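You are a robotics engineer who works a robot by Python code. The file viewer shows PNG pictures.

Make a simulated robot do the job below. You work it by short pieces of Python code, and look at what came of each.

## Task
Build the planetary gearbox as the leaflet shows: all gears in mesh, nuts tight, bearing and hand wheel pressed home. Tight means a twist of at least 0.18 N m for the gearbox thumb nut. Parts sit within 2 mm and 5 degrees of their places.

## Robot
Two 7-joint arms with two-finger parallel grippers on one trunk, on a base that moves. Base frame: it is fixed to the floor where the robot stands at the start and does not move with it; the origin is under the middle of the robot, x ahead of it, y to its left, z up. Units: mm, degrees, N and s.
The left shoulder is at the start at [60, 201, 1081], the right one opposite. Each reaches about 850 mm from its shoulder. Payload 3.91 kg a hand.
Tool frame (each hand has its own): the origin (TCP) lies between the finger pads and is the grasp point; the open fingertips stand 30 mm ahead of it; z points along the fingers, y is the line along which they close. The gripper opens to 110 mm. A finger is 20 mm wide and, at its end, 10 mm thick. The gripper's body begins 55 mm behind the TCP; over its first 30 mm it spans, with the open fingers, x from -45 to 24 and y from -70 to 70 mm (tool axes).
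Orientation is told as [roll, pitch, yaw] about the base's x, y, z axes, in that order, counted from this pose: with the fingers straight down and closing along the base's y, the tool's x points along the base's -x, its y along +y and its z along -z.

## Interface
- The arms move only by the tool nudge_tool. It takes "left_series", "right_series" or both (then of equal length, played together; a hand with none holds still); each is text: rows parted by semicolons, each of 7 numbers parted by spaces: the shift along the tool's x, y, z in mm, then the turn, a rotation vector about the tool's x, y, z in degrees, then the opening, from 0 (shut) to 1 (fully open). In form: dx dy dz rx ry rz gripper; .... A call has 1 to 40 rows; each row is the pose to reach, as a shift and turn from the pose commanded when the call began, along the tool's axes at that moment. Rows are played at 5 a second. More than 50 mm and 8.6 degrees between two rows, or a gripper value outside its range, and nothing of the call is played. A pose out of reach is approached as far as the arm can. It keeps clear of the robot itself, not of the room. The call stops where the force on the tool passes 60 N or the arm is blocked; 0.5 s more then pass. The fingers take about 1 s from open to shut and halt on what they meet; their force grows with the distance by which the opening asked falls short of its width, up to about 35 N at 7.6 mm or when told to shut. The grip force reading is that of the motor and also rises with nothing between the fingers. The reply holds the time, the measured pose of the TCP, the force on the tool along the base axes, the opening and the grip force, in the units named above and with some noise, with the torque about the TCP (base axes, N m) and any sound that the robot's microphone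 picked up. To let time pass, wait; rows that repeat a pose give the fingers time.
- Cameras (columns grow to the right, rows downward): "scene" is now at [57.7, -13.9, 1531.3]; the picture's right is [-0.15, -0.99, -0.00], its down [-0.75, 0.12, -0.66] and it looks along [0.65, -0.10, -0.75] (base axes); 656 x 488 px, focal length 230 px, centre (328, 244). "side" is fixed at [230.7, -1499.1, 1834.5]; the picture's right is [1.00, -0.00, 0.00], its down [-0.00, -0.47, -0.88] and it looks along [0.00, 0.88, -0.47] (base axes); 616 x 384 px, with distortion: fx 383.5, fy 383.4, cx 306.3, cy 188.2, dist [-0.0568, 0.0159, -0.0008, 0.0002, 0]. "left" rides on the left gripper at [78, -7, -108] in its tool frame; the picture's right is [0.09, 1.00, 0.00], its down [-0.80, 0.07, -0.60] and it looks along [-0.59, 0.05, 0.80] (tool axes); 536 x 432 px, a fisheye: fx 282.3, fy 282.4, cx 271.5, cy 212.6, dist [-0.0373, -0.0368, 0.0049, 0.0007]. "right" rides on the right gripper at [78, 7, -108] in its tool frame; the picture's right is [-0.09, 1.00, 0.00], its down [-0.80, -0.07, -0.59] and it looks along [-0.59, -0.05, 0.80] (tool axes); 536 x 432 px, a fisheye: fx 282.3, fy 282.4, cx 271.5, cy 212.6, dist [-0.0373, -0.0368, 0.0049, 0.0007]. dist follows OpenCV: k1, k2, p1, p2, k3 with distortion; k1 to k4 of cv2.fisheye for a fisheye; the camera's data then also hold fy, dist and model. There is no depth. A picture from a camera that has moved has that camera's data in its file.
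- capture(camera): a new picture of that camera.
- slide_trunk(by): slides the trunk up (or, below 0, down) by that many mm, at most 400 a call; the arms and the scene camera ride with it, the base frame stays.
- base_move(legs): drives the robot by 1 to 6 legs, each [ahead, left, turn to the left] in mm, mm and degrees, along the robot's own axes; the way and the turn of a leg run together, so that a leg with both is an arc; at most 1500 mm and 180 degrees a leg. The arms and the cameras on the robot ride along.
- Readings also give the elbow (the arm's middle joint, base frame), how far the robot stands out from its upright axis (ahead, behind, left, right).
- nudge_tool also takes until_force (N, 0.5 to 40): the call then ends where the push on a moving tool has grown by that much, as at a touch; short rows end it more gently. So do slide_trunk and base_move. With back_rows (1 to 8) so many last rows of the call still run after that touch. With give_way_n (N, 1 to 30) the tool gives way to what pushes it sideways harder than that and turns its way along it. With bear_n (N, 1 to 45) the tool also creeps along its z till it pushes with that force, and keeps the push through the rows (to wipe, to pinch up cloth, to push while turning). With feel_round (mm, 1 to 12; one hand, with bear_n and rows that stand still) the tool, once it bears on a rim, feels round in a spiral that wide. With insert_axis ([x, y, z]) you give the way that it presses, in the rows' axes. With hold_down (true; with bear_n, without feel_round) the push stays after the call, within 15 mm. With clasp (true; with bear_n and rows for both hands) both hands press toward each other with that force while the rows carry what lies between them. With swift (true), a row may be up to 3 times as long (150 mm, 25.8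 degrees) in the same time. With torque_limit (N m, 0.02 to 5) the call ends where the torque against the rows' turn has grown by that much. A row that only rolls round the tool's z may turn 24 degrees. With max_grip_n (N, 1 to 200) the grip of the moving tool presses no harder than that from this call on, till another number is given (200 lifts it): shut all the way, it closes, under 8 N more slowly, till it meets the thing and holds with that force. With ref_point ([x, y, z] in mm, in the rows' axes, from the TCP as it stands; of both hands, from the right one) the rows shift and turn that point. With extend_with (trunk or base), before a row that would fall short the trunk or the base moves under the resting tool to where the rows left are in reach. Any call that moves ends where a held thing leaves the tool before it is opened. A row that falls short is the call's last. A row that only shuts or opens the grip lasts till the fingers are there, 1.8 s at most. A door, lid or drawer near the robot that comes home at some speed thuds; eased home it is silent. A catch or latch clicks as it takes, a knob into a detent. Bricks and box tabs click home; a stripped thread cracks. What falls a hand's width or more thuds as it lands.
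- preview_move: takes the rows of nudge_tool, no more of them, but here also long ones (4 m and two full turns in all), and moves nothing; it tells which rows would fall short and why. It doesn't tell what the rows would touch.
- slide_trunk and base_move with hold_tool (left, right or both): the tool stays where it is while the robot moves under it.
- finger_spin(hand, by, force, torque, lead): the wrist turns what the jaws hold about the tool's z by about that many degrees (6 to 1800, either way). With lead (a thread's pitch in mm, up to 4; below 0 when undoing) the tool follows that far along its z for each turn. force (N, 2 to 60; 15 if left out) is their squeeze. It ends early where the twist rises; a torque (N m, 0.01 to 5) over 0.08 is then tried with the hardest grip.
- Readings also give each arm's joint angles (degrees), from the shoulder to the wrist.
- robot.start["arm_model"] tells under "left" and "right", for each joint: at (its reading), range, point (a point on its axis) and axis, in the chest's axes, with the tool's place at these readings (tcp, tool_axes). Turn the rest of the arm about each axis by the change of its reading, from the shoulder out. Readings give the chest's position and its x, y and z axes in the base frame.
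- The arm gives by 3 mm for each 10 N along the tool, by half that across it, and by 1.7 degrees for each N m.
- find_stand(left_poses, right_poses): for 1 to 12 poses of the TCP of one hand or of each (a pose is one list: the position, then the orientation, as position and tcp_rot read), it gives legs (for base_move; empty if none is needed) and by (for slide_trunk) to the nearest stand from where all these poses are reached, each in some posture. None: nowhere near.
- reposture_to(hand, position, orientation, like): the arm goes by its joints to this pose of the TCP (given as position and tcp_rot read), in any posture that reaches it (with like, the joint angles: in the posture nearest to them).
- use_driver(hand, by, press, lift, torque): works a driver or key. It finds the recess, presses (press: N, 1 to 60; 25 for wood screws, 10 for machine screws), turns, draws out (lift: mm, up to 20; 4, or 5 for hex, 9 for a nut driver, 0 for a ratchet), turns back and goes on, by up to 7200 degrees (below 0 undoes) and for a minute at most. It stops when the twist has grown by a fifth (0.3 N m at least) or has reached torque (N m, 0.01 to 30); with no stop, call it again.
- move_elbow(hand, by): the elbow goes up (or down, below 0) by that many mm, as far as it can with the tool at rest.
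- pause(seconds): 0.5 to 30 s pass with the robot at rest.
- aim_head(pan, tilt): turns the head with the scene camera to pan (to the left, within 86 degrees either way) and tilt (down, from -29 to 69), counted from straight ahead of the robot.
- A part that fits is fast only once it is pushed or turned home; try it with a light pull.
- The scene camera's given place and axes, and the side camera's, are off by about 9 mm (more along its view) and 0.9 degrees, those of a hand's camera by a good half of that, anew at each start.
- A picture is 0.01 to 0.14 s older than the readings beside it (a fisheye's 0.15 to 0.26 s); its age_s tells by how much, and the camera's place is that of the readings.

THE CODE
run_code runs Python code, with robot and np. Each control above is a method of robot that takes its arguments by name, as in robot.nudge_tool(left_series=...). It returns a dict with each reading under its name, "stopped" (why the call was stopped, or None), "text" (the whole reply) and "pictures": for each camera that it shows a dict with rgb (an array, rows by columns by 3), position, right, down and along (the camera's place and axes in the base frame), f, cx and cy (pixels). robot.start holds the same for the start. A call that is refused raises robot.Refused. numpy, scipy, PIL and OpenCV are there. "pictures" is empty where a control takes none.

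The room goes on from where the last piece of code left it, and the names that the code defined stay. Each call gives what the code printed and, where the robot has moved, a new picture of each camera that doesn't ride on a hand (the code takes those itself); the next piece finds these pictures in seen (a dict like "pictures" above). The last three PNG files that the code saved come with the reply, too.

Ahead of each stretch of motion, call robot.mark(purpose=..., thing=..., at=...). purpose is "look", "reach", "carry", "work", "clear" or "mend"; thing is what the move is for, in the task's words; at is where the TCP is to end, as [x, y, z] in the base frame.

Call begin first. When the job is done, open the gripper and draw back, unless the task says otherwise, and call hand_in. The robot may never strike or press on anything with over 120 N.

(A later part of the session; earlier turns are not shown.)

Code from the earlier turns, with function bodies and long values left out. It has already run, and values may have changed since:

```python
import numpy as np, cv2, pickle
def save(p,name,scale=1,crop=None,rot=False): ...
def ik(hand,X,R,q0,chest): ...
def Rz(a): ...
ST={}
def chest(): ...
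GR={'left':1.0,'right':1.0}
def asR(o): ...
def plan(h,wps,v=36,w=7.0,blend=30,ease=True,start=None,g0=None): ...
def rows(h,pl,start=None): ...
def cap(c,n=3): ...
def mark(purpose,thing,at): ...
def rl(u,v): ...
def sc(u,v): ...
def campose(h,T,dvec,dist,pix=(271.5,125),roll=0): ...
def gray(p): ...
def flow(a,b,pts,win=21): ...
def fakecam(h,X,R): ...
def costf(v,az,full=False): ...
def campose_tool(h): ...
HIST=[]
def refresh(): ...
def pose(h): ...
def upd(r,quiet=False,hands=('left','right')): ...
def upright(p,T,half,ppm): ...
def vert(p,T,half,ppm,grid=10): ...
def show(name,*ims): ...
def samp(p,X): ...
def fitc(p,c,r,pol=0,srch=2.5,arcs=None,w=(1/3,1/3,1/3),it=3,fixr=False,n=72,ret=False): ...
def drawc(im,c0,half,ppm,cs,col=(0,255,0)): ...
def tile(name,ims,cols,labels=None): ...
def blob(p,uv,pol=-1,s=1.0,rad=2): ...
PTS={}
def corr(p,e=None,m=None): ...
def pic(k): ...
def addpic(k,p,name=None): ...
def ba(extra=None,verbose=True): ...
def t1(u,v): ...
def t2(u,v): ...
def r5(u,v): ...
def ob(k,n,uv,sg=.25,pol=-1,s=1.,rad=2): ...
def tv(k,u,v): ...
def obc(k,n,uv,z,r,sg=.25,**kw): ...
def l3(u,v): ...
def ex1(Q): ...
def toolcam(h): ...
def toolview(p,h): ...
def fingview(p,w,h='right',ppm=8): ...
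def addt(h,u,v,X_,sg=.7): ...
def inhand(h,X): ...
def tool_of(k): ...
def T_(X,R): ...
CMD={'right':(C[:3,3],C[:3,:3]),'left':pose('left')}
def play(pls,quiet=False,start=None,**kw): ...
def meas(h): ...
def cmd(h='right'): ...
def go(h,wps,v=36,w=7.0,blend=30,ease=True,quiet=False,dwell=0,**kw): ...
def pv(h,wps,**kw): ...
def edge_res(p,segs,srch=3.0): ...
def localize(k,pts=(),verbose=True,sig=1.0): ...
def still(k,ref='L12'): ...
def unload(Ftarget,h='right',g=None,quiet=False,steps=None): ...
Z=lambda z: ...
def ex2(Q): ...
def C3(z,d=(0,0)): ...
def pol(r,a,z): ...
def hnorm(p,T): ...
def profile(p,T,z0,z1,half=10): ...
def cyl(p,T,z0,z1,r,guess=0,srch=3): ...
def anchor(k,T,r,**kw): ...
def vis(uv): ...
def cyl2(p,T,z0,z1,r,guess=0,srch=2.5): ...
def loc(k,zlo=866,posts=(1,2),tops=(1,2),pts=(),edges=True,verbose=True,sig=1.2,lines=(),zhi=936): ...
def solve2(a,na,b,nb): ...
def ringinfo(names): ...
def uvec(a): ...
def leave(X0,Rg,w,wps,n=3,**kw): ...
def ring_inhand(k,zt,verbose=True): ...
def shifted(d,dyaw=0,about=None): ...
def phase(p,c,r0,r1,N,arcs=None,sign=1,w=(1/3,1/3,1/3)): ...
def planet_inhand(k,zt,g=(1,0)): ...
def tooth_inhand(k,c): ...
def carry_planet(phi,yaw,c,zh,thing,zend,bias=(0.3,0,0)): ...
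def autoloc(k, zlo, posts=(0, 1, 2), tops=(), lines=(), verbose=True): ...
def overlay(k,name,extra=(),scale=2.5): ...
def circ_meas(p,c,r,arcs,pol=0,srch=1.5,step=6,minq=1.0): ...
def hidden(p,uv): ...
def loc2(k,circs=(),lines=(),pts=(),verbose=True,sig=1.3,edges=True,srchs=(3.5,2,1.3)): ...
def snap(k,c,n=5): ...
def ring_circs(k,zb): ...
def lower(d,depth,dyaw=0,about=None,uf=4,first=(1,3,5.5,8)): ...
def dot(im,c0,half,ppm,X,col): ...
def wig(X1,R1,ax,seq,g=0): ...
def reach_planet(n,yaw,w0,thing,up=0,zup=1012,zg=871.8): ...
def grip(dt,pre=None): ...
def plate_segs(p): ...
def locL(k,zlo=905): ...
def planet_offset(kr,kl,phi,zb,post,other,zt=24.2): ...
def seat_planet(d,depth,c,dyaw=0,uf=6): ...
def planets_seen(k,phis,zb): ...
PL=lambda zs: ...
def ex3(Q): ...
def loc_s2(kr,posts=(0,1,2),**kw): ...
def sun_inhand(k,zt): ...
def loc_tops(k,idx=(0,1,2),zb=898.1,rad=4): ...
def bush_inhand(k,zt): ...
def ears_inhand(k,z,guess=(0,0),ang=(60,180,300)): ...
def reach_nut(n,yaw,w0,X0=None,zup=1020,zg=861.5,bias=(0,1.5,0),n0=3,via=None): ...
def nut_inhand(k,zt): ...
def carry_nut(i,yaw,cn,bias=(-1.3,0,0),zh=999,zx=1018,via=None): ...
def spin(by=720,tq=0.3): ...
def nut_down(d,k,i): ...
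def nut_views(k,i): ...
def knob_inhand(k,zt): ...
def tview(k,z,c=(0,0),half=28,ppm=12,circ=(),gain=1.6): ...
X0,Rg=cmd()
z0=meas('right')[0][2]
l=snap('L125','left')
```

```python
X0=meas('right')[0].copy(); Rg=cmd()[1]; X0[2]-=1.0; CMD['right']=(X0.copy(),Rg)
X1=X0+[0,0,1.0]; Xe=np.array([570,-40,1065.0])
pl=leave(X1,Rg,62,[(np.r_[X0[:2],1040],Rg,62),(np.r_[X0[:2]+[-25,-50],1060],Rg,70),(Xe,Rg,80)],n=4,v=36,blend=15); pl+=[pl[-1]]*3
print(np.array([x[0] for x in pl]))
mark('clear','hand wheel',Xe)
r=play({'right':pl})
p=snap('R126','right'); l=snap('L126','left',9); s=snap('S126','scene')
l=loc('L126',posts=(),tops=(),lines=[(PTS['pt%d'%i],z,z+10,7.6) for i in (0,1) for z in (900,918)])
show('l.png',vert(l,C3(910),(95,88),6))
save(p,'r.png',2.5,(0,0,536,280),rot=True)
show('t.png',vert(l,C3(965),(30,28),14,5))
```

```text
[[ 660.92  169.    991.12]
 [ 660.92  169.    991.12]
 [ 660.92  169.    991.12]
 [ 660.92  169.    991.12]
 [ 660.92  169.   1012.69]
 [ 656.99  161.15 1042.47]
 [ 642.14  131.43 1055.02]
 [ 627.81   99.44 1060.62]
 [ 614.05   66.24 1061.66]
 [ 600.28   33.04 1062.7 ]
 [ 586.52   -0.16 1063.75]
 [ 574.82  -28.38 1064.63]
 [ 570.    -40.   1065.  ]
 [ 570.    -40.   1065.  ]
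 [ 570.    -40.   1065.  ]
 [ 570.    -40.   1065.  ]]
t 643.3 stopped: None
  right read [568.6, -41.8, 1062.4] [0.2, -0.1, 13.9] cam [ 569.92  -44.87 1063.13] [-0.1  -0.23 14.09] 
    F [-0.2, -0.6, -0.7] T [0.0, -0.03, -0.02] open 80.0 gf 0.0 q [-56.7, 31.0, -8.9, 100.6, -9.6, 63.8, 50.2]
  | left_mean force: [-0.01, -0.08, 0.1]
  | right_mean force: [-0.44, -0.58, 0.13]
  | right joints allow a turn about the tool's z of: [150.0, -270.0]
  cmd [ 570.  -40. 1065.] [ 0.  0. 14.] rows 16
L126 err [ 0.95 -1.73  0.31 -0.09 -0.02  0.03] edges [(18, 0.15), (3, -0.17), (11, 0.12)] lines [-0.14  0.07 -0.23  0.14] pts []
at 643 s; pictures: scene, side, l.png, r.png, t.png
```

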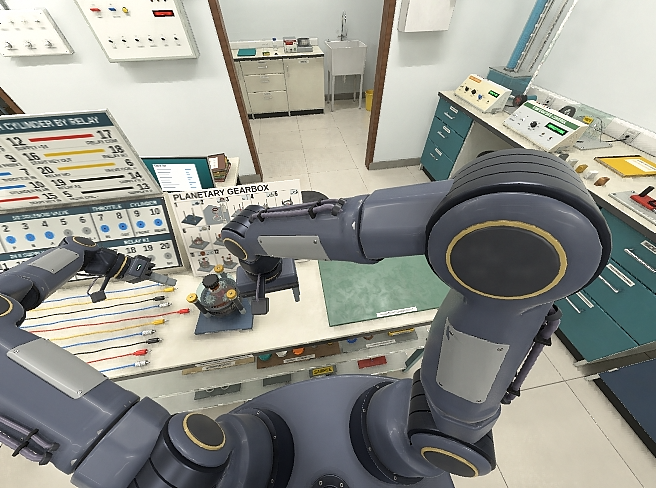

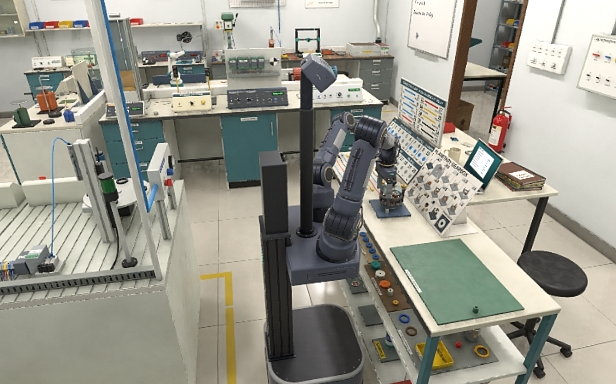

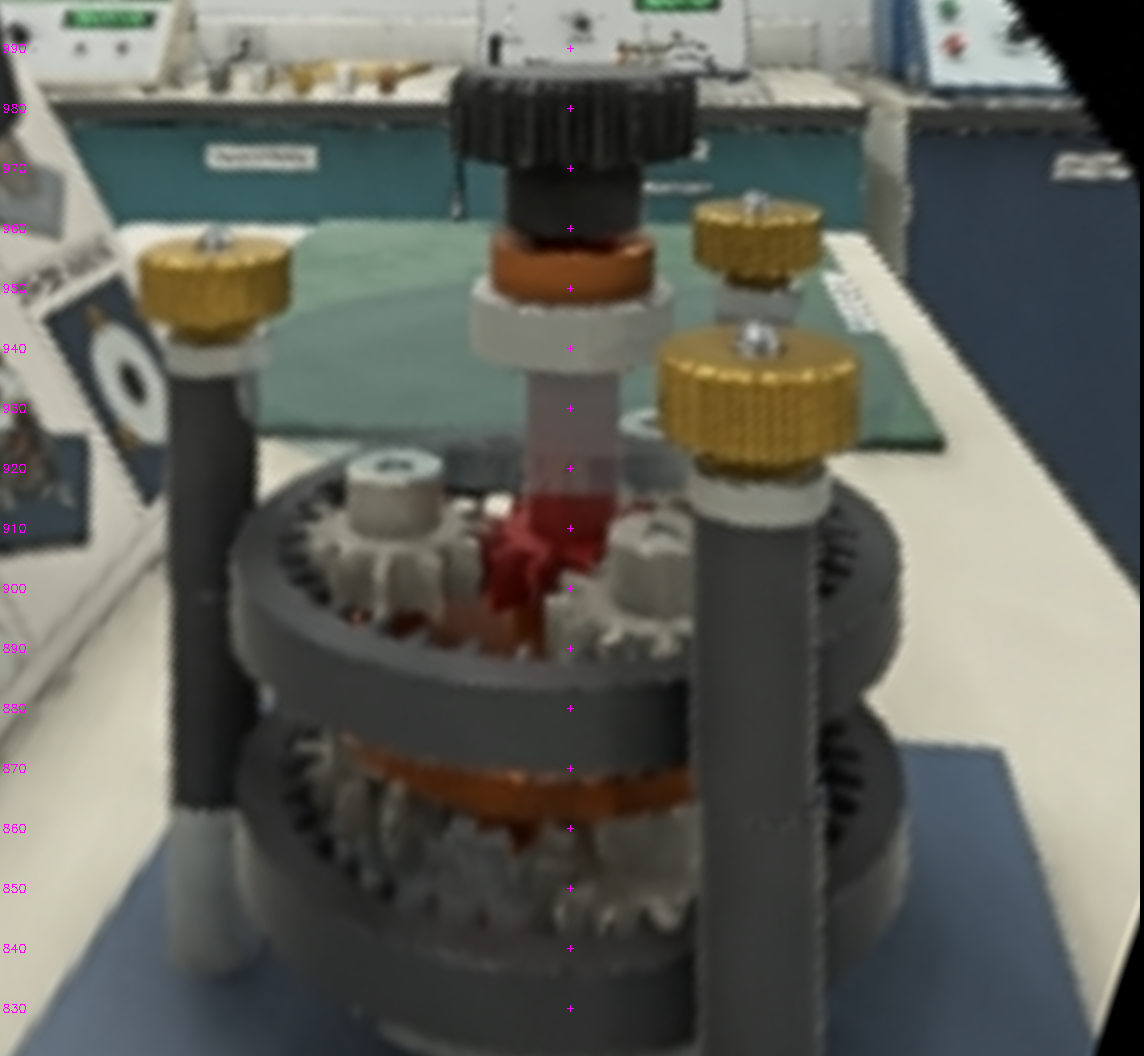

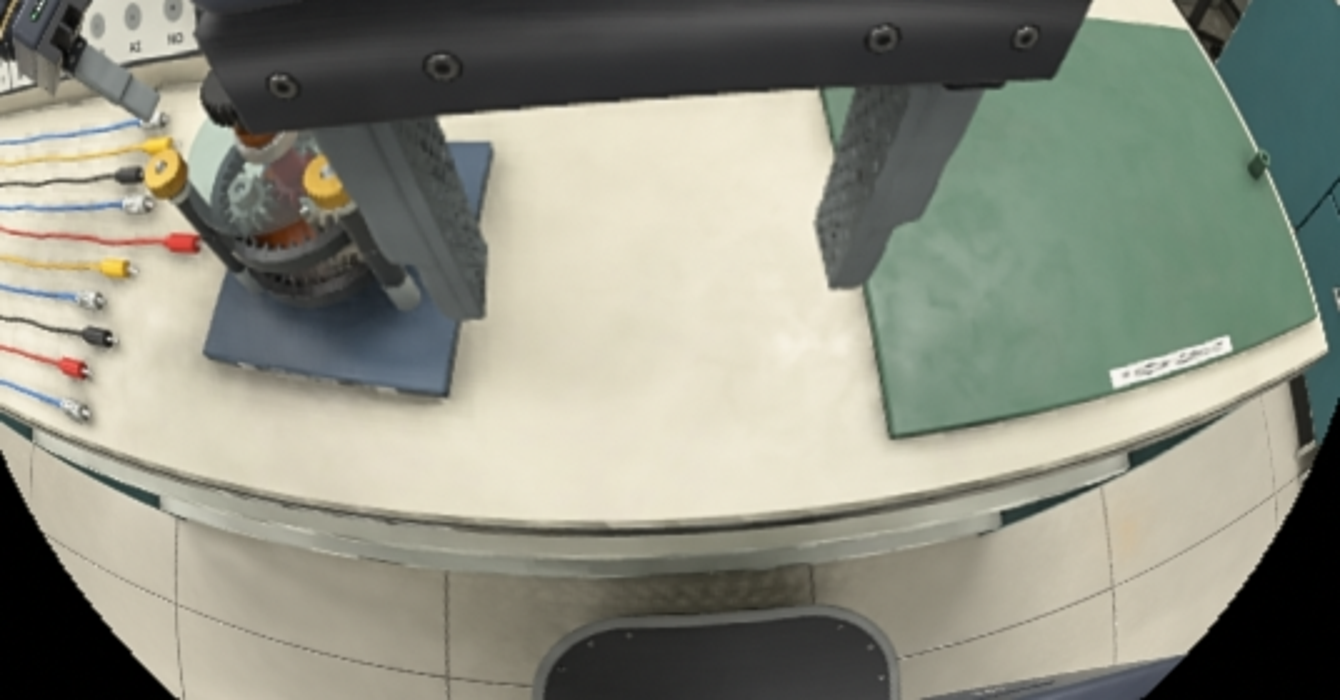

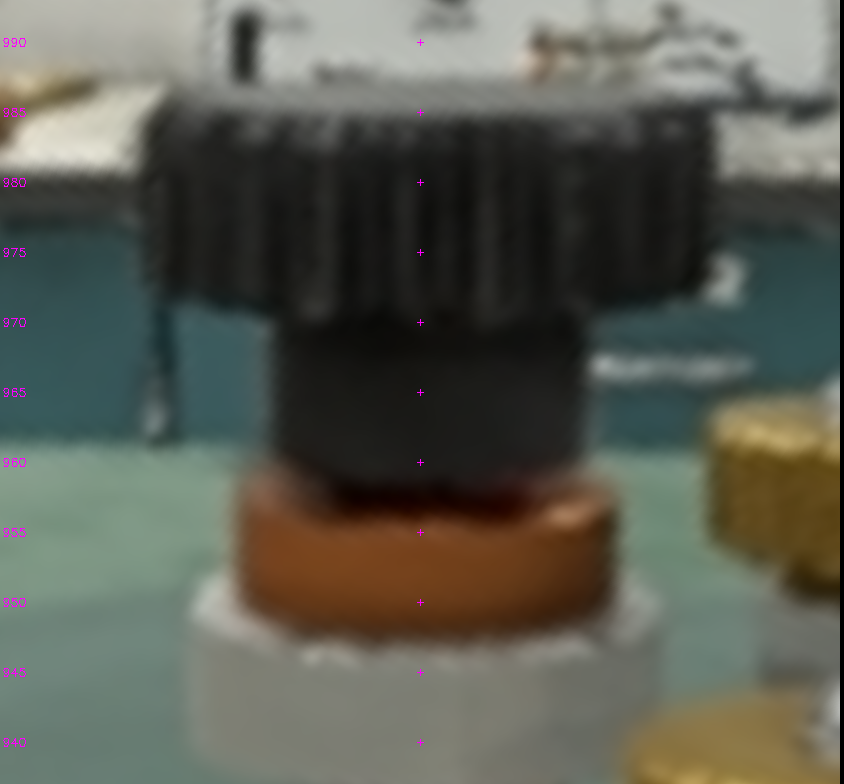

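```python
for h in HIST:
    t=h.get('time_s')
    if t is not None and (t<95 or t>628):
        ex={k:v for k,v in h.items() if 'hear' in k or 'sound' in k or 'sunk' in k or 'felt' in k}
        print(t,h.get('right_position'),'F',h.get('right_force'),'o',h.get('right_opening'),'gf',h.get('right_grasp_force'),(h.get('stopped') or '')[:30],ex)
import matplotlib; matplotlib.use('Agg')
```

```text
8.1 [670.3, -348.0, 1112.0] F [0.1, -0.8, 0.0] o 109.9 gf 0.0  {}
12.1 [921.6, -150.3, 954.4] F [0.2, -0.1, 0.3] o 43.4 gf 0.0  {}
14.8 [916.6, -124.5, 860.4] F [0.1, -0.4, -0.4] o 43.4 gf 0.0  {}
15.9 [916.3, -125.4, 862.1] F [0.8, 0.0, 0.2] o 26.9 gf 35.7  {}
20.8 [662.5, 168.2, 904.2] F [1.1, -0.3, -0.3] o 26.9 gf 35.3  {}
22.3 [661.0, 170.1, 876.3] F [0.4, 0.2, -1.0] o 26.9 gf 35.5  {}
24.1 [662.4, 169.7, 870.0] F [0.6, -1.4, 0.4] o 26.9 gf 34.7 stopped in row 7 (right hand): {}
25.9 [662.4, 169.9, 869.9] F [-0.9, -5.8, 34.7] o 26.9 gf 34.9  {}
26.8 [662.4, 169.9, 869.9] F [-1.4, -4.3, 30.8] o 26.9 gf 35.1  {}
28.1 [662.3, 169.9, 869.9] F [1.7, -0.4, 7.3] o 26.9 gf 34.9  {}
29.5 [661.8, 169.1, 871.9] F [1.0, 1.2, -0.9] o 26.9 gf 34.6  {}
31.2 [661.7, 169.6, 868.7] F [1.6, -0.4, 0.9] o 26.9 gf 34.7  {'heard': 'snap'}
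33.3 [659.3, 169.5, 880.6] F [-0.5, 0.3, 0.3] o 0.2 gf 27.5  {'heard': 'pop'}
37.0 [661.1, 170.1, 877.7] F [0.0, -0.1, 0.0] o 26.7 gf 35.0  {}
38.1 [659.0, 169.2, 870.3] F [-0.2, -0.4, 3.6] o 26.7 gf 35.3  {'heard': 'snap'}
40.0 [660.3, 170.0, 868.5] F [-4.8, -7.2, 37.1] o 26.7 gf 35.0  {}
41.1 [660.3, 170.0, 868.5] F [-1.5, -0.7, 4.1] o 26.7 gf 35.3  {}
41.8 [660.5, 169.9, 870.7] F [0.5, 2.1, -1.0] o 26.7 gf 35.5  {'heard': 'pop'}
43.5 [659.9, 170.0, 869.4] F [-0.3, -0.3, 1.5] o 26.7 gf 34.8  {}
46.5 [659.0, 170.1, 879.5] F [0.4, 0.0, -0.1] o 0.2 gf 27.8  {}
49.1 [659.5, 170.4, 877.3] F [-5.3, -9.8, 45.4] o 0.2 gf 26.7  {'heard': 'snap'}
51.4 [660.2, 170.5, 872.8] F [0.3, -1.4, 0.4] o 38.0 gf 0.1  {}
53.5 [661.1, 169.6, 871.6] F [1.2, -0.8, 0.5] o 27.1 gf 12.5  {}
54.4 [661.1, 169.6, 871.6] F [0.1, -0.9, -6.2] o 27.1 gf 11.9  {}
60.7 [824.5, -537.4, 924.3] F [0.9, -0.8, -0.5] o 38.2 gf 0.1  {}
62.1 [824.9, -539.1, 925.6] F [0.7, -0.3, 1.0] o 6.8 gf 34.8  {}
68.5 [659.6, 171.3, 954.3] F [0.0, -0.2, -1.0] o 6.8 gf 34.8  {}
71.2 [657.3, 167.6, 932.1] F [1.3, 2.7, -0.6] o 6.8 gf 35.1 stopped in row 10 (right hand) {}
72.1 [656.9, 167.7, 932.0] F [1.2, 2.0, 8.9] o 6.8 gf 35.1  {}
78.6 [697.2, -429.7, 882.8] F [-0.9, -0.7, 0.2] o 29.7 gf 0.0  {}
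80.6 [698.8, -429.1, 864.1] F [-0.1, -0.7, 3.8] o 19.0 gf 34.4  {}
86.1 [662.3, 167.7, 975.1] F [-0.4, 0.2, -0.8] o 19.0 gf 34.7  {}
91.3 [663.8, 169.6, 884.3] F [-0.4, 0.1, 0.2] o 19.0 gf 35.4 stopped in row 22 (right hand) {}
628.3 [658.0, 168.0, 1019.8] F [0.3, -0.2, -0.3] o 40.5 gf 35.2  {}
631.1 [658.6, 168.7, 1003.4] F [-0.7, 0.3, 0.4] o 40.5 gf 35.1 stopped in row 11 (right hand) {'heard': 'snap'}
634.2 [659.0, 168.5, 989.7] F [-1.7, -4.0, 42.6] o 40.5 gf 34.9  {}
635.9 [659.1, 168.6, 989.8] F [-0.6, 0.6, 7.3] o 40.5 gf 34.7  {}
637.4 [660.5, 168.9, 989.9] F [-1.1, 1.7, -1.4] o 40.5 gf 35.2  {}
638.5 [660.2, 168.8, 992.4] F [0.1, 1.0, -1.0] o 40.5 gf 35.0  {}
640.0 [661.5, 169.2, 991.3] F [-1.6, -0.7, 2.4] o 40.5 gf 35.3  {}
643.3 [568.6, -41.8, 1062.4] F [-0.2, -0.6, -0.7] o 80.0 gf 0.0  {}
Traceback (most recent call last):
  File "code170", line 6, in <module>
    import matplotlib; matplotlib.use('Agg')
    ^^^^^^^^^^^^^^^^^
ModuleNotFoundError: No module named 'matplotlib'
at 643 s; pictures: none, as the robot has not moved
```

```python
ims=[]
for k in('L117','L119','L120','L126'):
    l=still(k,'L72'); im=vert(l,C3(965),(17,22),14,2); ims.append(np.clip(255*(im/255.)**0.6,0,255).astype(np.uint8))
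show('t.png',*ims)
```

```text
at 643 s; pictures: t.png
```

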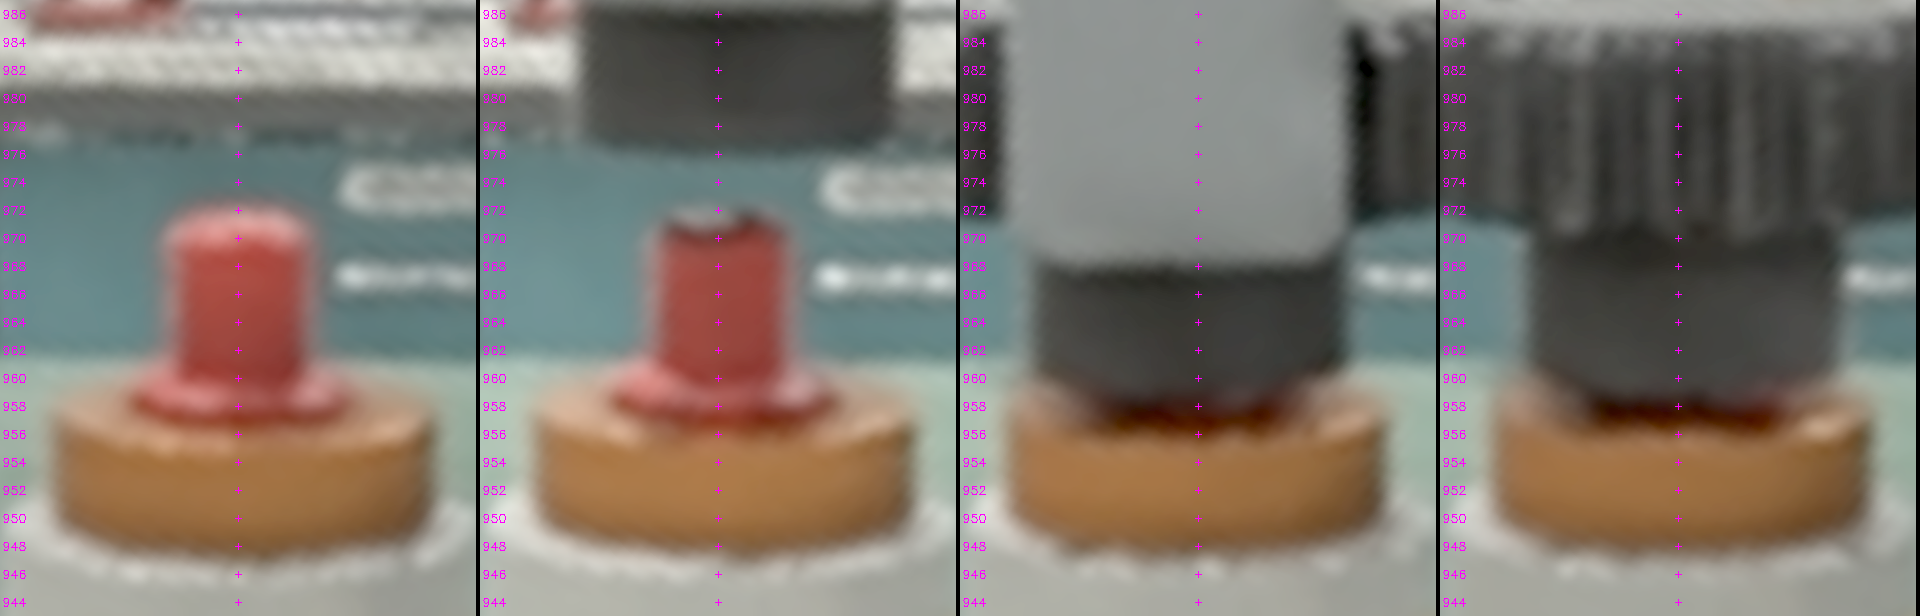

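```python
print([(h.get('time_s'),h['heard']) for h in HIST if 'heard' in h])
XL,RL=meas('left'); CMD['left']=(XL.copy(),RL.copy()); GR['left']=0.0
Xe=XL+np.array([-110,40,120.0])
wps=[(XL-RL[:,2]*35+[-10,0,15],RL,15),(Xe,RL,70)]
pv('left',wps)
```

```text
[(31.2, 'snap'), (33.3, 'pop'), (38.1, 'snap'), (41.8, 'pop'), (49.1, 'snap'), (631.1, 'snap')]
every row is in reach
at 643 s; pictures: scene, side
```

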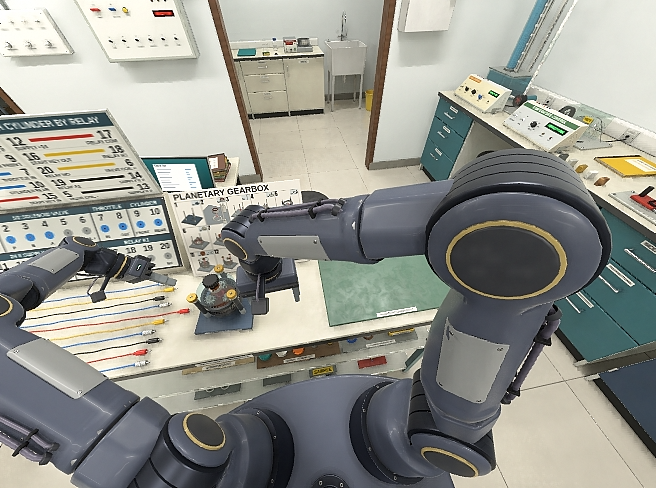

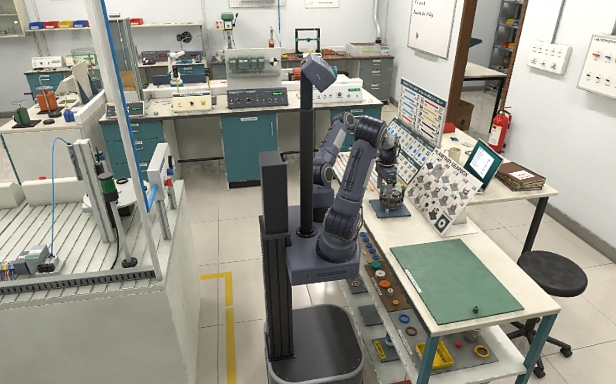

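```python
mark('clear','gearbox',Xe)
pl=plan('left',[(Xe,RL,70)],v=36); pl+=[pl[-1]]*2
r=play({'left':pl})
s=snap('S127','scene'); l=snap('L127','left')
save(s,'s.png',3.5,(140,160,480,345)); save(l,'l.png',2,(0,0,536,432),rot=True)
```

```text
t 645.0 stopped: None
  left read [581.0, 382.8, 1048.1] [-33.0, -13.1, -4.0] cam [ 580.83  384.99 1046.46] [-33.09 -13.    -3.85] 
    F [0.4, 0.2, 0.3] T [-0.01, -0.02, -0.03] open 70.0 gf 0.1 q [54.8, 29.6, 18.2, 67.7, 4.7, 91.1, -57.4]
  | left_mean force: [-0.27, -0.13, -0.03]
  | right_mean force: [-0.26, 0.07, 0.06]
  | left joints allow a turn about the tool's z of: [150.0, -250.0]
  cmd [ 580.53  384.14 1045.68] [-33.06 -13.05  -4.  ] rows 8
at 645 s; pictures: scene, side, s.png, l.png
```

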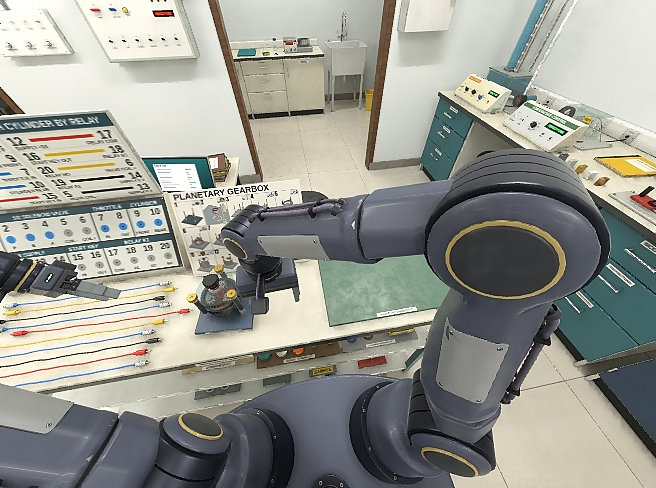

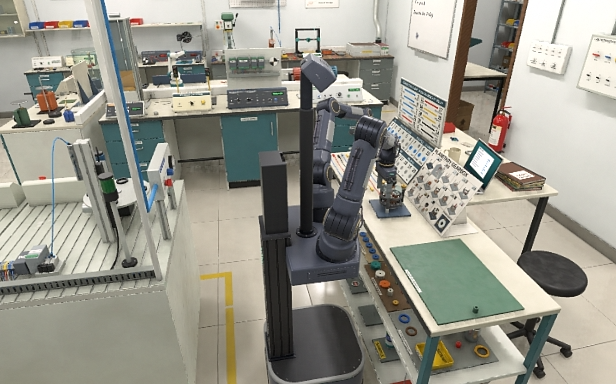

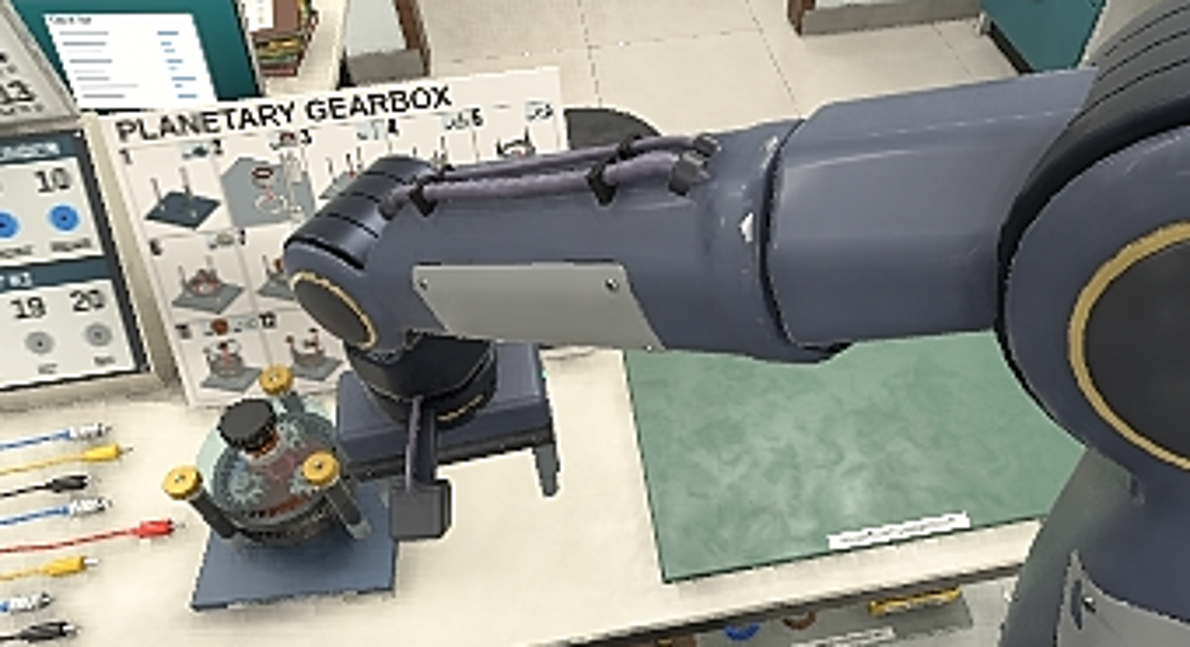

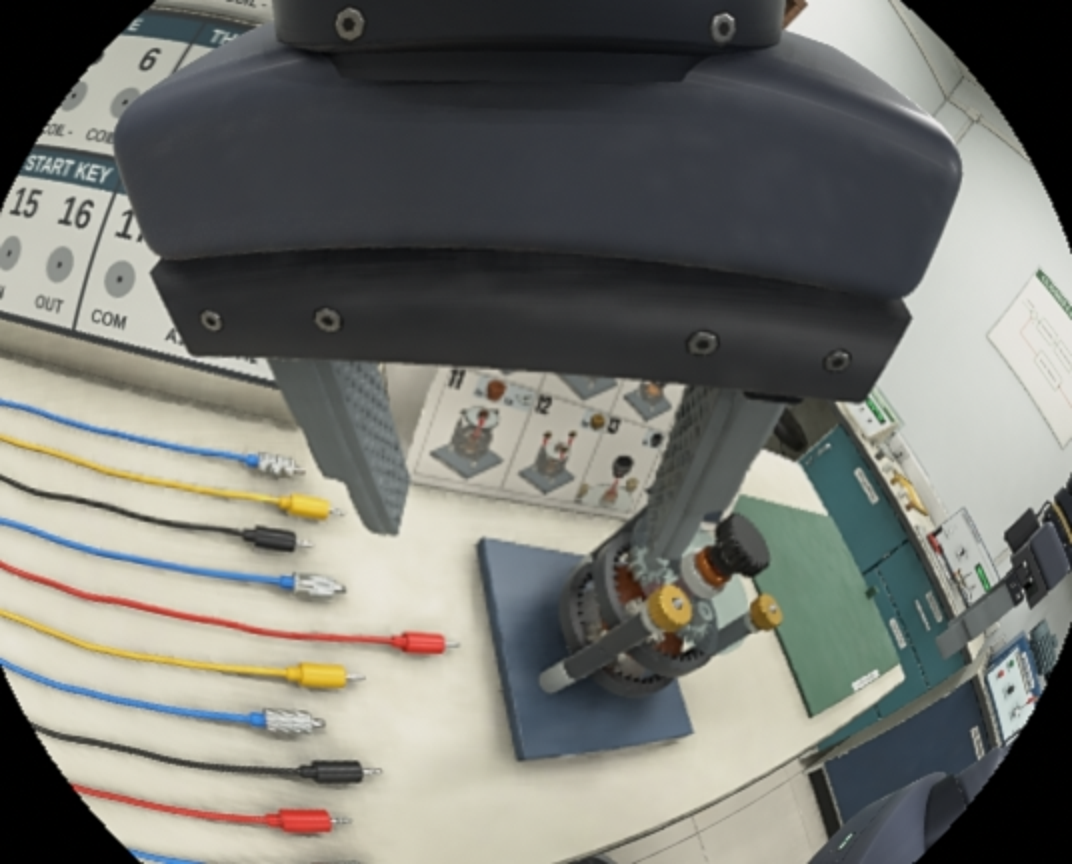

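Request:
hand_in()

```text
Handed in.
```

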